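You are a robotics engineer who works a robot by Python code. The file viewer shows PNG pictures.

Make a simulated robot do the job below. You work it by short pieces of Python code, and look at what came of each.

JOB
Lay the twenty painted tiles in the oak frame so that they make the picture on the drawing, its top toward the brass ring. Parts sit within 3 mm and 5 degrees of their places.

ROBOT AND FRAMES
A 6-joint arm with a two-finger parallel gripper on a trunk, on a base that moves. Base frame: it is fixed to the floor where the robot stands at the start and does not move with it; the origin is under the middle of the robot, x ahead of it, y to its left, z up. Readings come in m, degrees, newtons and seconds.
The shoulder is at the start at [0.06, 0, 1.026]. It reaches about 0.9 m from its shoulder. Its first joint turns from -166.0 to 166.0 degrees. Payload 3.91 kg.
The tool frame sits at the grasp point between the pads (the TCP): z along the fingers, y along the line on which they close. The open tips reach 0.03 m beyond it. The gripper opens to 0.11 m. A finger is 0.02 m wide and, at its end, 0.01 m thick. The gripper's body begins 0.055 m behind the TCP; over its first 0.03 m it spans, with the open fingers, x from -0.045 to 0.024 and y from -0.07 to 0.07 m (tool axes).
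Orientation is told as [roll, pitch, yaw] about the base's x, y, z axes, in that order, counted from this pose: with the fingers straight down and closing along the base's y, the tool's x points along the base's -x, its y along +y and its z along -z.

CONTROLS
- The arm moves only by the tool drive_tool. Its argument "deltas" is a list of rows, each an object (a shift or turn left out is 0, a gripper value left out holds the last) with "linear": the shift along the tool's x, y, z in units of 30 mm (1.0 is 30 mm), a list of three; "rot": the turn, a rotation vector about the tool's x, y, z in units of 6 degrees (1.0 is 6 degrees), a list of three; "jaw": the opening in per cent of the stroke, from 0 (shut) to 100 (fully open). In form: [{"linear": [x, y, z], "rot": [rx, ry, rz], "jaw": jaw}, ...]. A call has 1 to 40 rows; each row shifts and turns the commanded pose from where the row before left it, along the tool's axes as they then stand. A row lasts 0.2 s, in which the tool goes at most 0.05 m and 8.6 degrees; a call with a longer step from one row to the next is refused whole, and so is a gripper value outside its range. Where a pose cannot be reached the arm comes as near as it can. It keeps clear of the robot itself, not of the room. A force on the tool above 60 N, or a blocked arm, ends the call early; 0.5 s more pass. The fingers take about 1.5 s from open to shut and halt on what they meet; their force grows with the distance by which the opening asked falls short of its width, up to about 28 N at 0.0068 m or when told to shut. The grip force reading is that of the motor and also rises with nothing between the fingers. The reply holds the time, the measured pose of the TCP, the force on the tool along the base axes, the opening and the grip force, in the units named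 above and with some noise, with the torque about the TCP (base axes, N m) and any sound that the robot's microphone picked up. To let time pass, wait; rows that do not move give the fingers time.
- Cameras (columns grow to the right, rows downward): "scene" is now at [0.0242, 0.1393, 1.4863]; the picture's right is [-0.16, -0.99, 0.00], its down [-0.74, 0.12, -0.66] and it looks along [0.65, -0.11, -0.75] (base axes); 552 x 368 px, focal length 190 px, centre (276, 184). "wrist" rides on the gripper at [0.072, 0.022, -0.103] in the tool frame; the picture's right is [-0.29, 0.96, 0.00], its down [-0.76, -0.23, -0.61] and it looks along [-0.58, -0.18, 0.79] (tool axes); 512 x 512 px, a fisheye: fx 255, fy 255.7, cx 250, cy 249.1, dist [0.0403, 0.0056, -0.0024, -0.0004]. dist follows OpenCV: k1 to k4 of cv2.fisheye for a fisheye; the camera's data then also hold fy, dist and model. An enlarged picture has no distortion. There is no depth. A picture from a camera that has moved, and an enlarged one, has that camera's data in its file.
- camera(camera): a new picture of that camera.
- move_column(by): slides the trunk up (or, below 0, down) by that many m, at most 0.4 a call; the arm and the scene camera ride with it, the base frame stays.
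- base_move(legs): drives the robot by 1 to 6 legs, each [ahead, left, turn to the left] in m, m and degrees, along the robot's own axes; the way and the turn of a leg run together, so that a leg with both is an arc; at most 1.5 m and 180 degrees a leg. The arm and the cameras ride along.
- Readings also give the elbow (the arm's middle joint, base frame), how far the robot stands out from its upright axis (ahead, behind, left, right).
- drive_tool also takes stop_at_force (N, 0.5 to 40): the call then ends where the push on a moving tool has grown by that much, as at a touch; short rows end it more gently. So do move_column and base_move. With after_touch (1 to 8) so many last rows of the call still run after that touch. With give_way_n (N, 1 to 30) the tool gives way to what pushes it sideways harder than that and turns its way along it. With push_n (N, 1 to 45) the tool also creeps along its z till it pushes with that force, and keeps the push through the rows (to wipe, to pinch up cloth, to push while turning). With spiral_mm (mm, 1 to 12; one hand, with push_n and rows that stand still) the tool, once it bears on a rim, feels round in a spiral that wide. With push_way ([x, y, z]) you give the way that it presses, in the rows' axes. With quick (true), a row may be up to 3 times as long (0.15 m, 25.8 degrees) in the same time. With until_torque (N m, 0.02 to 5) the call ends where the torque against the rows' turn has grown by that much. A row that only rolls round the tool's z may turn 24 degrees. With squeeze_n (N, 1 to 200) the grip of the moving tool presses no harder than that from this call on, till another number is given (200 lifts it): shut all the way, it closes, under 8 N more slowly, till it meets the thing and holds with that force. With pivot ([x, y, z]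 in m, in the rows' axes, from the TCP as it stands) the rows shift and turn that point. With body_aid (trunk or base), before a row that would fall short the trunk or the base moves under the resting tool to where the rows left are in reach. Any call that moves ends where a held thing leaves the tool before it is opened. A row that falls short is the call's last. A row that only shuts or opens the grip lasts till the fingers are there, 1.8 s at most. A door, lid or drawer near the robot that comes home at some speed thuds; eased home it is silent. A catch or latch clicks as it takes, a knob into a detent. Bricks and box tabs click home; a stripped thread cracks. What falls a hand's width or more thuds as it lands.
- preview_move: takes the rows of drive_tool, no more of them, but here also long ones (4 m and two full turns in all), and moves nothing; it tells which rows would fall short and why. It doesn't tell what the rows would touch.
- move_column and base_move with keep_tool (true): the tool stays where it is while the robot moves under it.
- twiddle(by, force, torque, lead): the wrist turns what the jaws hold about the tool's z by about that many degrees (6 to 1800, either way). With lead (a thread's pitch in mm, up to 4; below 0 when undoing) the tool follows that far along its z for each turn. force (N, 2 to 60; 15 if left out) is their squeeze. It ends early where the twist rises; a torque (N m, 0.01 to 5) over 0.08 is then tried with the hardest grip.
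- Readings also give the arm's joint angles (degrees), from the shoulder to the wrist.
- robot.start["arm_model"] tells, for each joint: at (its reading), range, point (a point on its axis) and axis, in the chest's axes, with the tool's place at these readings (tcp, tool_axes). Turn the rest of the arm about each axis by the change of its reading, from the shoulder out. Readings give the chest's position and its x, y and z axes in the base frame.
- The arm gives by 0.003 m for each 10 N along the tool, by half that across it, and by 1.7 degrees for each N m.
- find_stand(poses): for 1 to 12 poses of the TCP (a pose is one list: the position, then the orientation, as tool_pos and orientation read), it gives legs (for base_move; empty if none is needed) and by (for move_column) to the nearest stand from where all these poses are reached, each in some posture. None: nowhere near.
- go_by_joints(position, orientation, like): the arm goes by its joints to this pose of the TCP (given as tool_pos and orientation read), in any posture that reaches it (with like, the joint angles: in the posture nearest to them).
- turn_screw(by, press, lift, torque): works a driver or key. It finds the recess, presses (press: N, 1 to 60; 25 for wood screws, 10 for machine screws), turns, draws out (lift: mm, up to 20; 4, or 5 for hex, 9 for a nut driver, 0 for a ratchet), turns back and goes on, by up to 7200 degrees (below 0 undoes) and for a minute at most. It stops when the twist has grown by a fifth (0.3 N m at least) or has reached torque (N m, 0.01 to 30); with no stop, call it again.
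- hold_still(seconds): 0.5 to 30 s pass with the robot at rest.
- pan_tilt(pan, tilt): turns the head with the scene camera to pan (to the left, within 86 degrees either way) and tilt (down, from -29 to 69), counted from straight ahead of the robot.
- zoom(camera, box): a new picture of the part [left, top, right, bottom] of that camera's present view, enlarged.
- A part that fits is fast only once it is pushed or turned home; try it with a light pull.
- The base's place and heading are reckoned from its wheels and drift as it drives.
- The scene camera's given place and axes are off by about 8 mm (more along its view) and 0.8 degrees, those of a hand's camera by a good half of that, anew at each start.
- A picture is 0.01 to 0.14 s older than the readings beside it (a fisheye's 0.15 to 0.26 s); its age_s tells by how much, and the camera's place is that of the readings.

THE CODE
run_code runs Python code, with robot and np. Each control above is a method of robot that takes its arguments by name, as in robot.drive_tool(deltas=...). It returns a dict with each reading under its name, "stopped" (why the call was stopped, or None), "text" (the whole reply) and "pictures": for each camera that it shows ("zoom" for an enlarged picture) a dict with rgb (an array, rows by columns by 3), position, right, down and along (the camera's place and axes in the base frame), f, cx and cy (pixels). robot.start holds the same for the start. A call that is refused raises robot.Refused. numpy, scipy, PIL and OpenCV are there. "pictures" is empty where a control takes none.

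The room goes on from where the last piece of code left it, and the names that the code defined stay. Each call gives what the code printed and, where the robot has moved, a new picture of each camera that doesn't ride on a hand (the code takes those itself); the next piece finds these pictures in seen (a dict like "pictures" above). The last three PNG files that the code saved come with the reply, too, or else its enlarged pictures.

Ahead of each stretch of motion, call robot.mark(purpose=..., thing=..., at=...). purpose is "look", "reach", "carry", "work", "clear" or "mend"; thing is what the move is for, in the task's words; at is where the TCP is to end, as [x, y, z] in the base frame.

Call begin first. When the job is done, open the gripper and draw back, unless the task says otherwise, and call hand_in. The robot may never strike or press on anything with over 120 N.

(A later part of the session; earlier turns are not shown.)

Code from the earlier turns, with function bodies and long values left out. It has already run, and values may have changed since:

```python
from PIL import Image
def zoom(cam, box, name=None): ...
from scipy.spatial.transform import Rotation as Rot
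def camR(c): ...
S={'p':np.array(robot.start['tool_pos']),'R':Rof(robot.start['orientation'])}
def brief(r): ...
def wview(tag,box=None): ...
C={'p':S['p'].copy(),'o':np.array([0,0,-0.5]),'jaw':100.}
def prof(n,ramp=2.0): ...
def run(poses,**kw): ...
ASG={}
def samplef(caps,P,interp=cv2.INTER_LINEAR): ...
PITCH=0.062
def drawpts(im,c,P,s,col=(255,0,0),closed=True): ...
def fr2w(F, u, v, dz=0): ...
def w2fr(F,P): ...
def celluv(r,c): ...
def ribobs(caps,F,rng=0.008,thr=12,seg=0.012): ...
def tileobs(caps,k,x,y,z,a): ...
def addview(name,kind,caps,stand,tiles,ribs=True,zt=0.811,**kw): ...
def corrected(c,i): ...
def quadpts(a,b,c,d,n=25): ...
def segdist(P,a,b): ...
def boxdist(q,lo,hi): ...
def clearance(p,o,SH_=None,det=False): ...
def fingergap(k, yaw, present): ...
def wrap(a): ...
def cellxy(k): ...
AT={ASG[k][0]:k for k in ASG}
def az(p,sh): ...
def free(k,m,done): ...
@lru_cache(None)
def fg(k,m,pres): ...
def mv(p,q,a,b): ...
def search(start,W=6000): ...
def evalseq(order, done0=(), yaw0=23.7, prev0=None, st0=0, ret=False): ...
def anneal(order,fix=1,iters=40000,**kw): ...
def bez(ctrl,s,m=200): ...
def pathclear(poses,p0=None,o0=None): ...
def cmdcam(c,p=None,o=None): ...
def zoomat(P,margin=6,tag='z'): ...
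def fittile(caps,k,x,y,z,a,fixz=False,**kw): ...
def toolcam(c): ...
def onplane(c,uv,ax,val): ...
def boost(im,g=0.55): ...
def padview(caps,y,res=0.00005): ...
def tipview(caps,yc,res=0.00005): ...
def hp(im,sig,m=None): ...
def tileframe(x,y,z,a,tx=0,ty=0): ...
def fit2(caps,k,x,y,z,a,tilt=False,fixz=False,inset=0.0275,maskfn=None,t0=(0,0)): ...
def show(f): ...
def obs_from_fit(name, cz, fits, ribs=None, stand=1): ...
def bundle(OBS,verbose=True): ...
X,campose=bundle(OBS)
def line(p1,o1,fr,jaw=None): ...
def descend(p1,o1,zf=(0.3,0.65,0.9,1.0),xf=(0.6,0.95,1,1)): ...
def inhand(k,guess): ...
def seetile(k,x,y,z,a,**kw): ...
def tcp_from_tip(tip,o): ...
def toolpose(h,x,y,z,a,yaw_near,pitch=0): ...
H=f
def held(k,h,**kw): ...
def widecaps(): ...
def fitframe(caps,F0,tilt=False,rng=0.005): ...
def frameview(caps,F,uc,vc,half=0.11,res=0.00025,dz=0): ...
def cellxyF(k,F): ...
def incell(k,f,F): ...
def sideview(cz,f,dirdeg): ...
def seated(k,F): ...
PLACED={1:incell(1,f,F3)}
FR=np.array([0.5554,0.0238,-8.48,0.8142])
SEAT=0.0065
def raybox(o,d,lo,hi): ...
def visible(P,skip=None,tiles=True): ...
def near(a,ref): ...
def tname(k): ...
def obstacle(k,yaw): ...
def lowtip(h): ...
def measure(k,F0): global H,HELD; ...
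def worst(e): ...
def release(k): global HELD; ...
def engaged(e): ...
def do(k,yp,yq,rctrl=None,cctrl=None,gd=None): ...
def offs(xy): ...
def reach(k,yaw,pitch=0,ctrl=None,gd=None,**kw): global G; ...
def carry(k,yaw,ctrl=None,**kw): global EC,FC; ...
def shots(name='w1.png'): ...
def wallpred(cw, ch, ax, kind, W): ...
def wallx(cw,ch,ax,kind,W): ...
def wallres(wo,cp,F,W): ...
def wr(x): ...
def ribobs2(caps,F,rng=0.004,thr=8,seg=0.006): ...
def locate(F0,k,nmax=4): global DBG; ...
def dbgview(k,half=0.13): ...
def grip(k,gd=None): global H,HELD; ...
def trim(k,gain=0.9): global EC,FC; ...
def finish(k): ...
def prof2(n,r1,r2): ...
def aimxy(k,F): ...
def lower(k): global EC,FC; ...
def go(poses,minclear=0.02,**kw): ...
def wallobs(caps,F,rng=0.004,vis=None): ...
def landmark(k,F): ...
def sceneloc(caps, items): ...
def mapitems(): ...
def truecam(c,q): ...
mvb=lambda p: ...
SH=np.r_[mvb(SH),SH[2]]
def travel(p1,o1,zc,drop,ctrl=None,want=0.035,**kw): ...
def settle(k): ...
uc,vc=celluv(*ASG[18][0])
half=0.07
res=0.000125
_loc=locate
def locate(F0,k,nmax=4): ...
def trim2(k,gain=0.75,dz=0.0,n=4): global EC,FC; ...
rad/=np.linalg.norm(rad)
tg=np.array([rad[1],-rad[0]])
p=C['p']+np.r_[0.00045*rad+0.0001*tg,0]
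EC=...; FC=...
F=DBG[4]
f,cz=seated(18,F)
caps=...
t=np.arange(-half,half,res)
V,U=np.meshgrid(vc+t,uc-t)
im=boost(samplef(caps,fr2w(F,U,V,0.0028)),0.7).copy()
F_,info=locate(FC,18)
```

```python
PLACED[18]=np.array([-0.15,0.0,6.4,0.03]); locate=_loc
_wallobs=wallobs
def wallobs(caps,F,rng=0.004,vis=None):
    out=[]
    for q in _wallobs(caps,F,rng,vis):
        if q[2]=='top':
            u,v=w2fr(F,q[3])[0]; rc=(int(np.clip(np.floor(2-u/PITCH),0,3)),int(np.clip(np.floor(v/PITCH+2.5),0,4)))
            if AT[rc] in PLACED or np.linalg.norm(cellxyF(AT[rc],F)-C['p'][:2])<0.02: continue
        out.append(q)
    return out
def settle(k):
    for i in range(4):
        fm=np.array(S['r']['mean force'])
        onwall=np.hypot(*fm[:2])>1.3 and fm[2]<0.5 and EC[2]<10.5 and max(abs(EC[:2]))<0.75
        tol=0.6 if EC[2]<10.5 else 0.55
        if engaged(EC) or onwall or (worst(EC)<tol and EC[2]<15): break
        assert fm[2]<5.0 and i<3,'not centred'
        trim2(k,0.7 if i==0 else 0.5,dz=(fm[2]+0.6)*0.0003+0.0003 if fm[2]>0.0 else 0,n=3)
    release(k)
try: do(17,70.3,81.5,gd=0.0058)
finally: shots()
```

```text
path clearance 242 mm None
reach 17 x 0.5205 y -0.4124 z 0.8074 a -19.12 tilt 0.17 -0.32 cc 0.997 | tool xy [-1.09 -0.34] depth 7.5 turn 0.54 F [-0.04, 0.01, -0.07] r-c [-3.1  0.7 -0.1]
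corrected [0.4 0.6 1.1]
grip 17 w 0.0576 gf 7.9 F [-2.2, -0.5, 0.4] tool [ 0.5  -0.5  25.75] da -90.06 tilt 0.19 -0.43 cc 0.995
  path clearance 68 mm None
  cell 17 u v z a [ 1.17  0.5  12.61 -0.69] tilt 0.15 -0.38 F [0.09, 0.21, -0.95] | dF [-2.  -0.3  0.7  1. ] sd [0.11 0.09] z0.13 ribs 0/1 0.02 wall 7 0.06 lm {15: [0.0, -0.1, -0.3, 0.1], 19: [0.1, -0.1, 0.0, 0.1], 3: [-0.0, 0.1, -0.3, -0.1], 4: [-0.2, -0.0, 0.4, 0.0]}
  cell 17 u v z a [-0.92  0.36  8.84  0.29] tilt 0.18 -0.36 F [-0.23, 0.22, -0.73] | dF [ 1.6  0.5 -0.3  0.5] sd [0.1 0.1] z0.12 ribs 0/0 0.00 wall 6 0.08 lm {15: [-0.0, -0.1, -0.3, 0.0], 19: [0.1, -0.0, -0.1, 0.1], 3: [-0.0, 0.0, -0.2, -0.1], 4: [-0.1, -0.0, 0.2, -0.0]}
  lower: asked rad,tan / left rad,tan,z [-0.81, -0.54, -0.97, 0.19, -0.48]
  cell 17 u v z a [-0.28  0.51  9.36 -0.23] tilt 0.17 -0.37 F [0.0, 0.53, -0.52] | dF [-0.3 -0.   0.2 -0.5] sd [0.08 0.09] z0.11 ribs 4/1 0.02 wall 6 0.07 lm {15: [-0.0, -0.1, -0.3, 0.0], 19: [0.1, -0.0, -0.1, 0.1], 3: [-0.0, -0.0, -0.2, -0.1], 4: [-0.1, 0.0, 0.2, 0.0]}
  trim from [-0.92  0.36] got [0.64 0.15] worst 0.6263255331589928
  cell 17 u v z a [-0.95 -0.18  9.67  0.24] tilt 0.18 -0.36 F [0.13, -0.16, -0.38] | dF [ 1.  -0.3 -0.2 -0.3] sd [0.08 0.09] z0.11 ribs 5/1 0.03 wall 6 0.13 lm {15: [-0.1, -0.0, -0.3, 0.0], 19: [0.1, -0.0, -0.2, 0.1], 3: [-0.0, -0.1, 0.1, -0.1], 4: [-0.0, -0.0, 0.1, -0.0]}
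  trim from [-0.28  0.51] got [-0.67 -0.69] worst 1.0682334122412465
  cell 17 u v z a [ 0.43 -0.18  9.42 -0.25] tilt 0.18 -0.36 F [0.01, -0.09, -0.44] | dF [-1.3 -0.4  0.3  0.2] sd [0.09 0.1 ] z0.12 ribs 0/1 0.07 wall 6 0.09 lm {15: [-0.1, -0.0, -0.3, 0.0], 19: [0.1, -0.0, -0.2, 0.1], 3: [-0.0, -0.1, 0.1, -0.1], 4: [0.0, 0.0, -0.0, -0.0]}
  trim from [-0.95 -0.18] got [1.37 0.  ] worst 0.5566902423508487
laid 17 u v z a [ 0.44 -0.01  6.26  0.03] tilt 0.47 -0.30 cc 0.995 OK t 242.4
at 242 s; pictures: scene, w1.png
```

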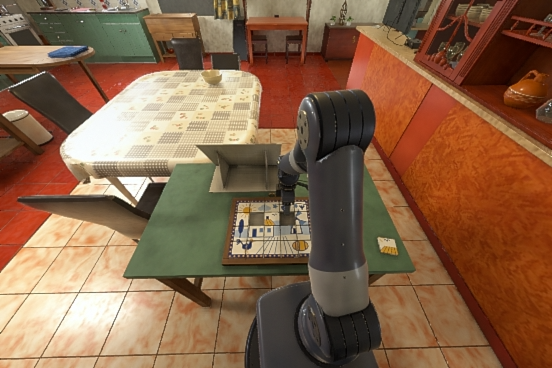

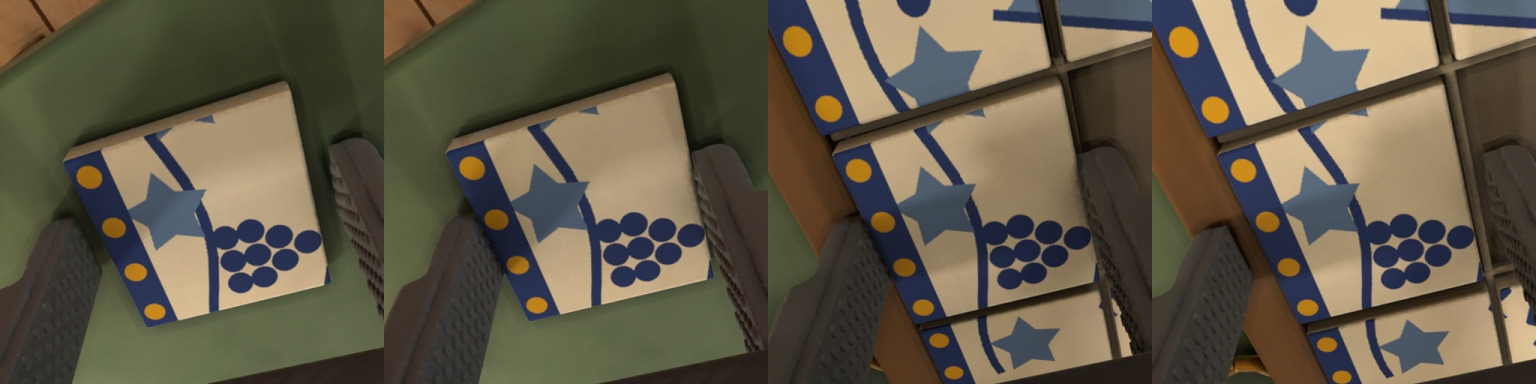

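```python
_obstacle=obstacle
def obstacle(k,yaw):
    o=_obstacle(k,yaw); return o+0.0007 if o>0.005 else o
def trim2(k,gain=0.75,dz=0.0,n=4):
    global FC,EC
    cx,cy=aimxy(k,FC); p,o=toolpose(H,cx,cy,H['z'],FC[2],C['o'][2],C['o'][1])
    dyaw=o[2]-C['o'][2]; o=C['o']+[0,0,0.6*dyaw if abs(dyaw)>0.35 else 0]
    p=np.r_[C['p'][:2]+(p-C['p'])[:2]*gain,C['p'][2]+dz]; e0=EC.copy()
    r=run([((p+C['p'])/2+[0,0,dz/2],o,None)]+[(p,o,None)]*n)
    FC,EC,cz=measure(k,FC); print('  trim from',e0[:2].round(2),'got',(EC-e0)[:2].round(2),'worst',round(worst(EC),2))
try: do(9,68.7,-98.5,gd=0.0058)
finally: shots()
```

```text
path clearance 47 mm [array([ 0.68654032, -0.13502534])]
reach 9 x 0.8143 y -0.2199 z 0.8057 a 159.11 tilt 0.67 -0.19 cc 0.989 | tool xy [-0.05  1.35] depth 6.0 turn 0.38 F [0.18, -0.24, -0.17] r-c [ 2.1 -1.9  0.4]
grip 9 w 0.0576 gf 6.8 F [1.1, -0.7, 1.5] tool [ 0.04 -0.23 26.08] da 89.99 tilt 0.46 -0.36 cc 0.984
  path clearance 45 mm None
  cell 9 u v z a [ 0.58  0.39 14.9  -0.35] tilt -0.26 0.22 F [0.47, -0.17, -0.56] | dF [-1.   0.3  0.4  0.6] sd [0.11 0.11] z0.16 ribs 1/0 0.26 wall 5 0.20 lm {8: [-0.1, 0.0, -0.3, -0.2], 3: [-0.1, -0.1, -0.0, -0.0], 17: [-0.2, 0.1, 0.2, -0.1], 1: [0.1, -0.0, -0.3, 0.1]}
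  cell 9 u v z a [ 0.5  -0.16 13.45 -0.33] tilt -0.25 0.20 F [0.1, -0.04, -0.04] | dF [-0.6 -0.1  0.3  0.1] sd [0.11 0.11] z0.16 ribs 1/0 0.29 wall 6 0.18 lm {8: [-0.1, 0.0, -0.3, -0.2], 3: [-0.1, -0.1, -0.0, -0.0], 17: [-0.2, 0.1, 0.2, -0.0], 1: [0.1, -0.0, -0.4, 0.1]}
  lower: asked rad,tan / left rad,tan,z [-0.18, -0.56, 0.53, -0.05, -0.13]
  cell 9 u v z a [-0.24  0.42 13.14 -0.33] tilt -0.25 0.23 F [0.09, -0.05, -0.82] | dF [0.5 0.5 0.  0.3] sd [0.11 0.11] z0.16 ribs 1/0 0.28 wall 6 0.18 lm {8: [-0.1, 0.0, -0.3, -0.2], 3: [-0.1, -0.1, -0.0, -0.0], 17: [-0.2, 0.1, 0.2, -0.0], 1: [0.1, -0.1, -0.4, 0.1]}
  trim from [ 0.5  -0.16] got [-0.74  0.58] worst 0.58
  cell 9 u v z a [-0.34  0.55 13.55 -0.34] tilt -0.26 0.22 F [-0.42, -0.15, -0.55] | dF [ 0.3  0.4  0.  -0.4] sd [0.11 0.11] z0.16 ribs 1/0 0.25 wall 5 0.20 lm {8: [-0.1, 0.0, -0.3, -0.2], 3: [-0.1, -0.1, -0.0, -0.1], 17: [-0.2, 0.1, 0.2, -0.1], 1: [0.1, -0.1, -0.3, 0.1]}
  trim from [-0.24  0.42] got [-0.1   0.14] worst 0.73
  cell 9 u v z a [ 0.43 -0.2  13.15 -0.35] tilt -0.26 0.22 F [-0.07, 0.2, -0.66] | dF [-0.6 -0.3  0.   0.4] sd [0.11 0.11] z0.15 ribs 1/0 0.27 wall 6 0.21 lm {8: [-0.1, 0.0, -0.2, -0.2], 3: [-0.1, -0.0, 0.0, -0.1], 17: [-0.2, 0.1, 0.0, -0.1], 1: [0.1, -0.0, -0.3, 0.1]}
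  trim from [-0.34  0.55] got [ 0.77 -0.75] worst 0.61
Traceback (most recent call last):
  File "code83", line 12, in <module>
    try: do(9,68.7,-98.5,gd=0.0058)
         ~~^^^^^^^^^^^^^^^^^^^^^^^^
  File "code53", line 13, in do
    reach(k,yp,ctrl=rctrl,gd=gd); grip(k,gd); carry(k,yq,ctrl=cctrl); finish(k)
                                                                      ~~~~~~^^^
  File "code59", line 18, in finish
    def finish(k): lower(k); settle(k)
                             ~~~~~~^^^
  File "code82", line 18, in settle
    assert fm[2]<5.0 and i<3,'not centred'
           ^^^^^^^^^^^^^^^^^
AssertionError: not centred
at 257 s; pictures: scene, w1.png
```

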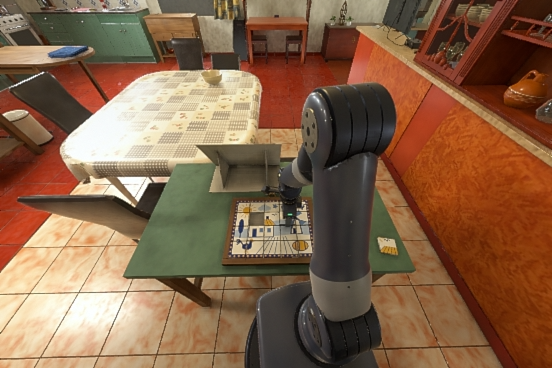

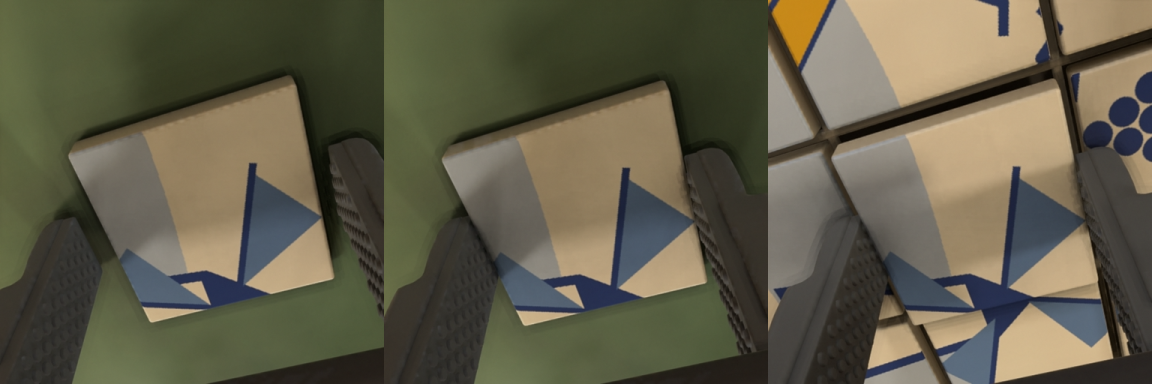

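```python
r=run([(C['p'],C['o'],None)]*2);FC,EC,cz=measure(9,FC);print(worst(EC))
if worst(EC)<0.64:
    try: release(9)
    finally: shots()
```

```text
cell 9 u v z a [-0.14 -0.7  13.52 -0.34] tilt -0.28 0.21 F [0.04, 0.11, -0.53] | dF [ 0.5 -0.6 -0.  -0.4] sd [0.11 0.11] z0.16 ribs 1/0 0.24 wall 5 0.19 lm {8: [-0.1, 0.0, -0.3, -0.2], 3: [-0.1, -0.1, -0.0, -0.1], 17: [-0.2, 0.1, 0.1, -0.1], 1: [0.1, -0.0, -0.3, 0.1]}
0.8708659780571973
at 257 s; pictures: scene, 1290_zoom.png, 1291_zoom.png, 1292_zoom.png
```

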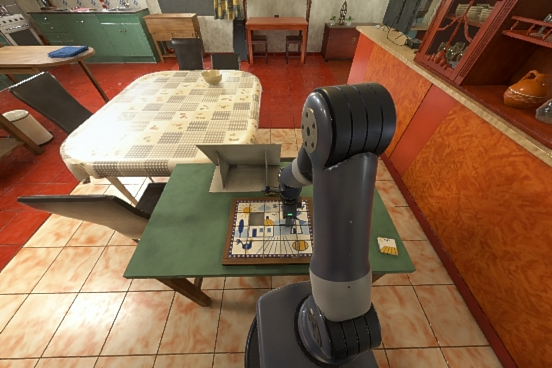

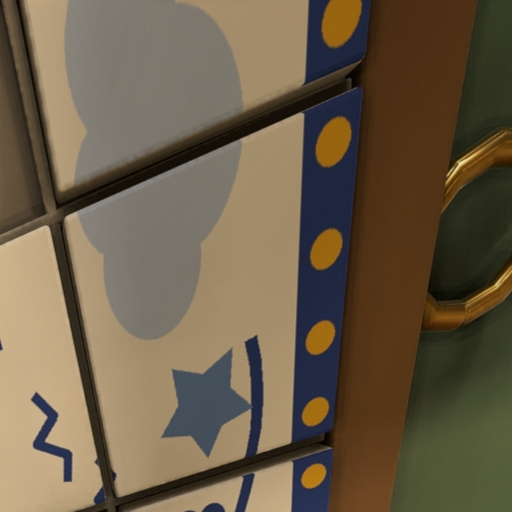

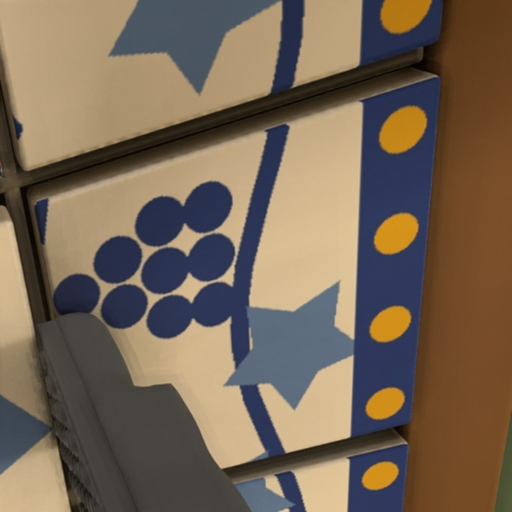

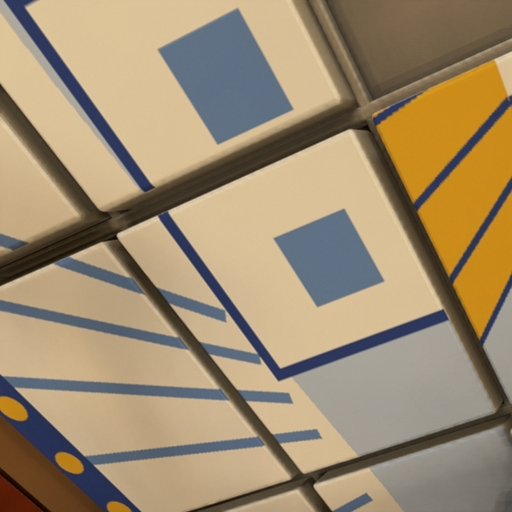

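```python
d=fr2w(FC,-0.00018,0.00028)-fr2w(FC,0,0); p=C['p']+d; o=C['o']+[0,0,0.2]
r=run([(p,o,None)]*2);FC,EC,cz=measure(9,FC);print(worst(EC))
for i in range(3):
    if worst(EC)<0.55: break
    r=run([(p,o,None)]*2);FC,EC,cz=measure(9,FC);print(worst(EC))
if worst(EC)<0.55:
    try: release(9)
    finally: shots()
```

```text
cell 9 u v z a [-0.13 -0.68 13.51 -0.34] tilt -0.25 0.21 F [0.3, 0.4, -0.7] | dF [-0.4 -0.3  0.2  0. ] sd [0.11 0.11] z0.16 ribs 1/0 0.25 wall 5 0.20 lm {8: [-0.1, 0.0, -0.3, -0.2], 3: [-0.1, -0.1, -0.0, -0.0], 17: [-0.2, 0.1, 0.2, -0.1], 1: [0.1, -0.0, -0.3, 0.1]}
0.8526272876449478
  cell 9 u v z a [ 0.33 -0.17 13.88  0.16] tilt -0.24 0.20 F [-0.11, -0.17, -0.61] | dF [ 0.2  0.8 -0.5 -0.4] sd [0.11 0.11] z0.16 ribs 1/0 0.26 wall 6 0.15 lm {8: [-0.1, 0.0, -0.3, -0.2], 3: [-0.1, -0.1, 0.0, -0.1], 17: [-0.2, 0.1, 0.1, -0.1], 1: [0.1, -0.0, -0.4, 0.1]}
0.4183484497196875
laid 9 u v z a [ 0.43 -0.39  6.22 -0.28] tilt -0.02 0.04 cc 0.986 OK t 258.9
at 259 s; pictures: scene, w1.png
```

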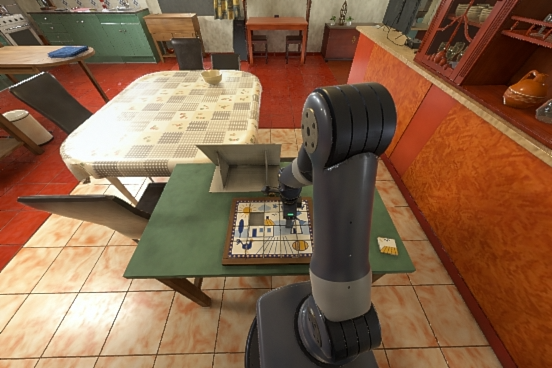

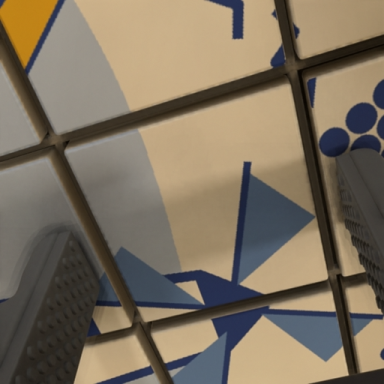

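```python
def settle(k):
    global FC,EC
    hist=[np.r_[aimxy(k,FC),FC[2]]]
    for i in range(7):
        fm=np.array(S['r']['mean force'])
        if engaged(EC) or (worst(EC)<0.55 and EC[2]<15): break
        assert fm[2]<5.0 and i<6,'not centred'
        m=np.mean(hist,0); p,o=toolpose(H,m[0],m[1],H['z'],m[2],C['o'][2],C['o'][1]); g=len(hist)/(len(hist)+0.5)
        d=(p-C['p'])[:2]*g; dyaw=(o[2]-C['o'][2])*g; dz=(fm[2]+0.6)*0.0003+0.0003 if fm[2]>0.3 else 0
        move=np.linalg.norm(d)>0.0003 or dz>0 or abs(dyaw)>0.25
        p=C['p']+np.r_[d,dz] if move else C['p']; o=C['o']+[0,0,dyaw if move else 0]
        run([(p,o,None)]*(3 if move else 2)); FC,EC,cz=measure(k,FC); hist.append(np.r_[aimxy(k,FC),FC[2]]); print('  moved' if move else '  waited',(d*1e3).round(2),round(worst(EC),2))
    release(k)
try: do(20,-109.0,-98.5,gd=0.0058)
finally: shots()
```

```text
path clearance 114 mm None
reach 20 x 0.4141 y -0.3876 z 0.8060 a -18.52 tilt -0.13 -0.02 cc 0.990 | tool xy [-1.37 -1.26] depth 5.6 turn 0.48 F [-0.38, -0.16, 0.25] r-c [-0.3  2.7  1.7]
grip 20 w 0.0576 gf 7.2 F [-0.4, 0.3, -0.2] tool [-1.54 -0.32 26.03] da 90.04 tilt -0.19 0.01 cc 0.987
  path clearance 100 mm None
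  cell 20 u v z a [ 0.16  0.92 16.21 -0.27] tilt -0.14 -0.03 F [-0.46, 0.2, -0.79] | dF [ 0.3  0.8  0.3 -0.6] sd [0.11 0.08] z0.18 ribs 0/0 0.00 wall 22 0.09 lm {14: [0.0, 0.1, -0.4, -0.1], 13: [-0.2, 0.1, -0.4, -0.0], 12: [-0.0, -0.1, -0.4, -0.0], 2: [-0.4, 0.1, -0.4, 0.0]}
  cell 20 u v z a [ 0.72 -1.15 13.4  -0.28] tilt -0.13 -0.04 F [-0.08, 0.27, -0.13] | dF [-0.4 -1.1  0.3  0.3] sd [0.11 0.08] z0.16 ribs 0/0 0.00 wall 21 0.09 lm {14: [0.0, 0.1, -0.4, -0.1], 13: [-0.2, 0.1, -0.4, -0.0], 12: [-0.0, -0.0, -0.3, -0.0], 2: [-0.4, 0.1, -0.3, 0.0]}
  lower: asked rad,tan / left rad,tan,z [0.57, -0.87, 1.2, -0.63, -0.27]
  cell 20 u v z a [-0.4  -0.52 12.66 -0.29] tilt -0.14 -0.03 F [0.25, -0.01, -0.67] | dF [ 0.8 -0.3  0.2  0.7] sd [0.11 0.08] z0.16 ribs 0/0 0.00 wall 22 0.09 lm {14: [0.0, 0.1, -0.4, -0.1], 13: [-0.2, 0.1, -0.4, -0.0], 12: [-0.0, -0.0, -0.3, -0.0], 2: [-0.4, 0.1, -0.3, 0.0]}
  moved [-0.55 -0.62] 0.67
  cell 20 u v z a [-0.34 -0.15 13.46  0.22] tilt -0.13 -0.03 F [0.13, -0.33, -0.41] | dF [-0.3  0.3 -0.4 -0.8] sd [0.11 0.08] z0.17 ribs 0/0 0.00 wall 22 0.09 lm {14: [0.1, 0.1, -0.4, -0.1], 13: [-0.2, 0.1, -0.4, -0.0], 12: [-0.0, -0.0, -0.3, -0.0], 2: [-0.4, 0.1, -0.4, 0.0]}
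  moved [ 0.04 -0.3 ] 0.46
laid 20 u v z a [-0.18 -0.03  5.99  0.72] tilt 0.07 -0.09 cc 0.992 OK t 271.7
at 272 s; pictures: scene, w1.png
```

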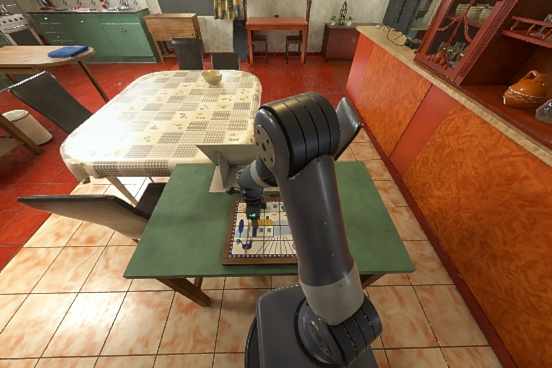

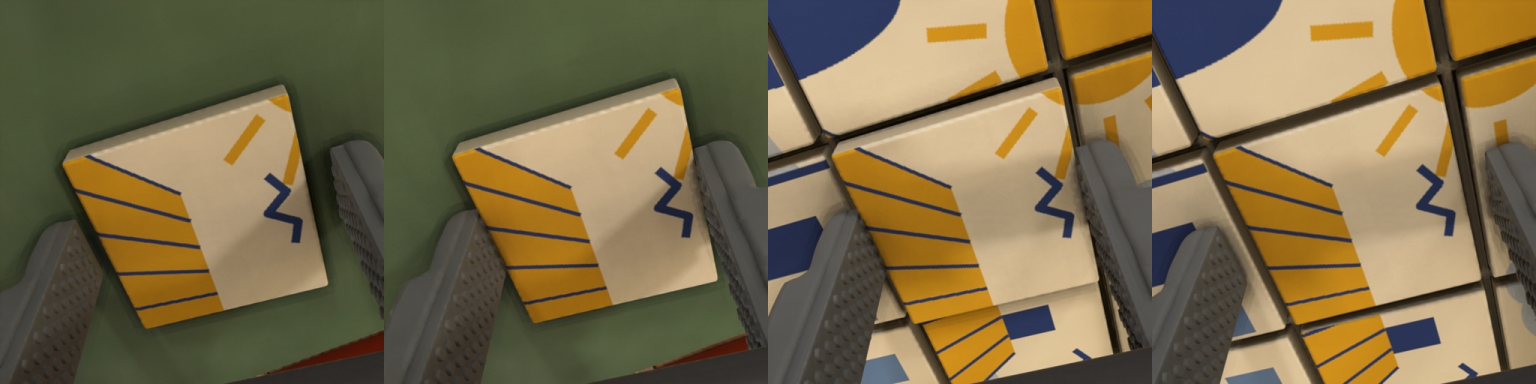

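```python
p1=np.array([0.43,-0.23,1.08]);o1=np.array([0,0,-40.])
n=13;s=prof(n,2.5);P,L=bez([C['p'],C['p']+[0,0,0.12],[0.50,0.0,1.04],p1],s); so=np.r_[0,0,prof(n-2,2)]
poses=[(P[i],C['o']+(o1-C['o'])*so[i],100 if i>=2 else None) for i in range(n)]+[(p1,o1,None)]
robot.mark(purpose='clear',thing='oak frame with the twenty painted tiles',at=p1.tolist())
r=go(poses);brief(r)
capsE=[zoom('scene',[x,y,x+66,y+44]) for y in (190,215,232) for x in (214,265)]
cs=[]
for c in capsE:
    c=dict(c);R=camR(c);c['position']=np.array(c['position'])+R@X[6:9]; c['right'],c['down'],c['along']=(R@Rot.from_rotvec(X[9:12]).as_matrix()).T; cs.append(c)
qE,ks,rr=sceneloc(capsE,mapitems());print(qE.round(2),len(ks))
FE=FR.copy();FE[:2]+=qE[:2]*1e-3;FE[2]+=qE[2];FE[3]=X[19]
t_u=np.arange(0.19,-0.16,-0.0003);t_v=np.arange(-0.2,0.2,0.0003);V,U=np.meshgrid(t_v,t_u)
Image.fromarray(samplef(cs,fr2w(FE,U,V,SEAT)).astype(np.uint8)).save('final.png')
for k in sorted(ASG,key=lambda k:ASG[k][0]):
    cx,cy=cellxyF(k,FE); f=fit2(cs,k,cx,cy,FE[3]+SEAT,FE[2],fixz=True,inset=0.026); print(ASG[k][0],k,incell(k,f,FE)[[0,1,3]].round(2),round(f['cc'],3))
```

```text
{'t': 275.3, 'stopped': None, 'tool_pos': [0.4291, -0.228, 1.0821], 'orientation': [0.2, 0.3, -40.8], 'contact_force': [0.2, 0.3, 0.3], 'width': 0.1097, 'gripper_force': 0.0, 'joint angles': [37.6, -4.8, 0.0, 106.7, 0.1, 78.2, 2.6]}
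[1.99 2.41 0.03] 20
(0, 0) 13 [-0.46 -0.19 -0.29] 0.995
(0, 1) 12 [-0.   -0.05 -0.68] 0.988
(0, 2) 3 [-0.23 -0.69 -0.12] 0.988
(0, 3) 17 [0.41 0.01 0.05] 0.991
(0, 4) 15 [ 0.4   0.45 -0.04] 0.993
(1, 0) 14 [-0.63  0.51  0.01] 0.997
(1, 1) 20 [-0.15 -0.28  0.58] 0.989
(1, 2) 8 [ 0.55 -0.66  0.11] 0.991
(1, 3) 9 [ 0.47 -0.45 -0.31] 0.997
(1, 4) 19 [ 0.48  0.22 -0.06] 0.996
(2, 0) 2 [-0.27  0.58 -0.01] 0.997
(2, 1) 10 [0.53 0.38 0.12] 0.996
(2, 2) 1 [-0.01  0.2   0.21] 0.996
(2, 3) 11 [ 0.04 -0.21  0.05] 0.997
(2, 4) 4 [-0.16 -0.5   0.36] 0.997
(3, 0) 6 [ 0.59 -0.1   0.2 ] 0.993
(3, 1) 18 [0.09 0.22 0.  ] 0.992
(3, 2) 5 [ 0.26  0.49 -0.16] 0.99
(3, 3) 7 [-0.57 -0.36 -0.09] 0.992
(3, 4) 16 [ 0.07 -0.07 -0.16] 0.993
at 275 s; pictures: scene, final.png
```

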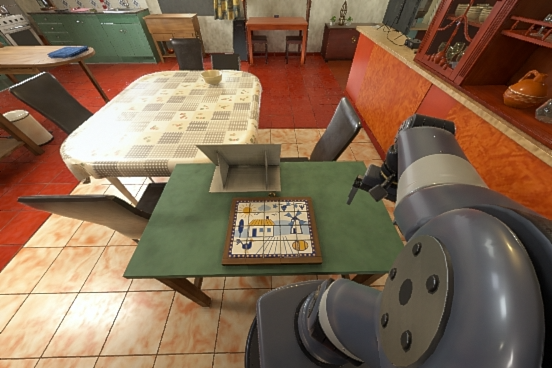

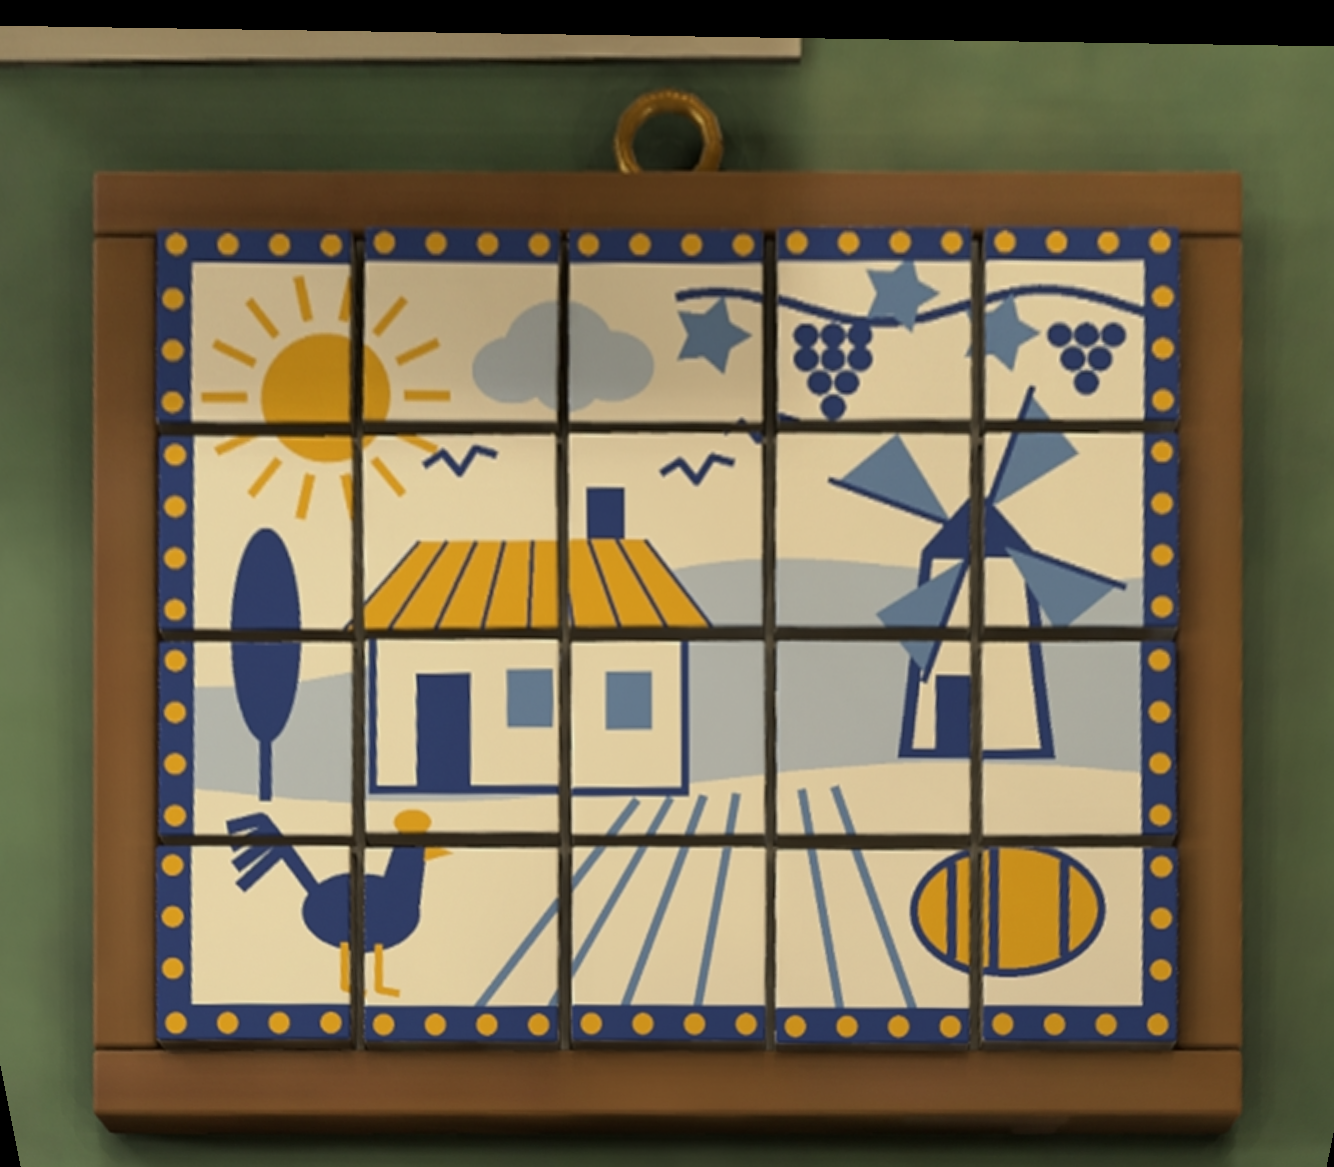

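Request:
hand_in()

```text
Handed in.
```

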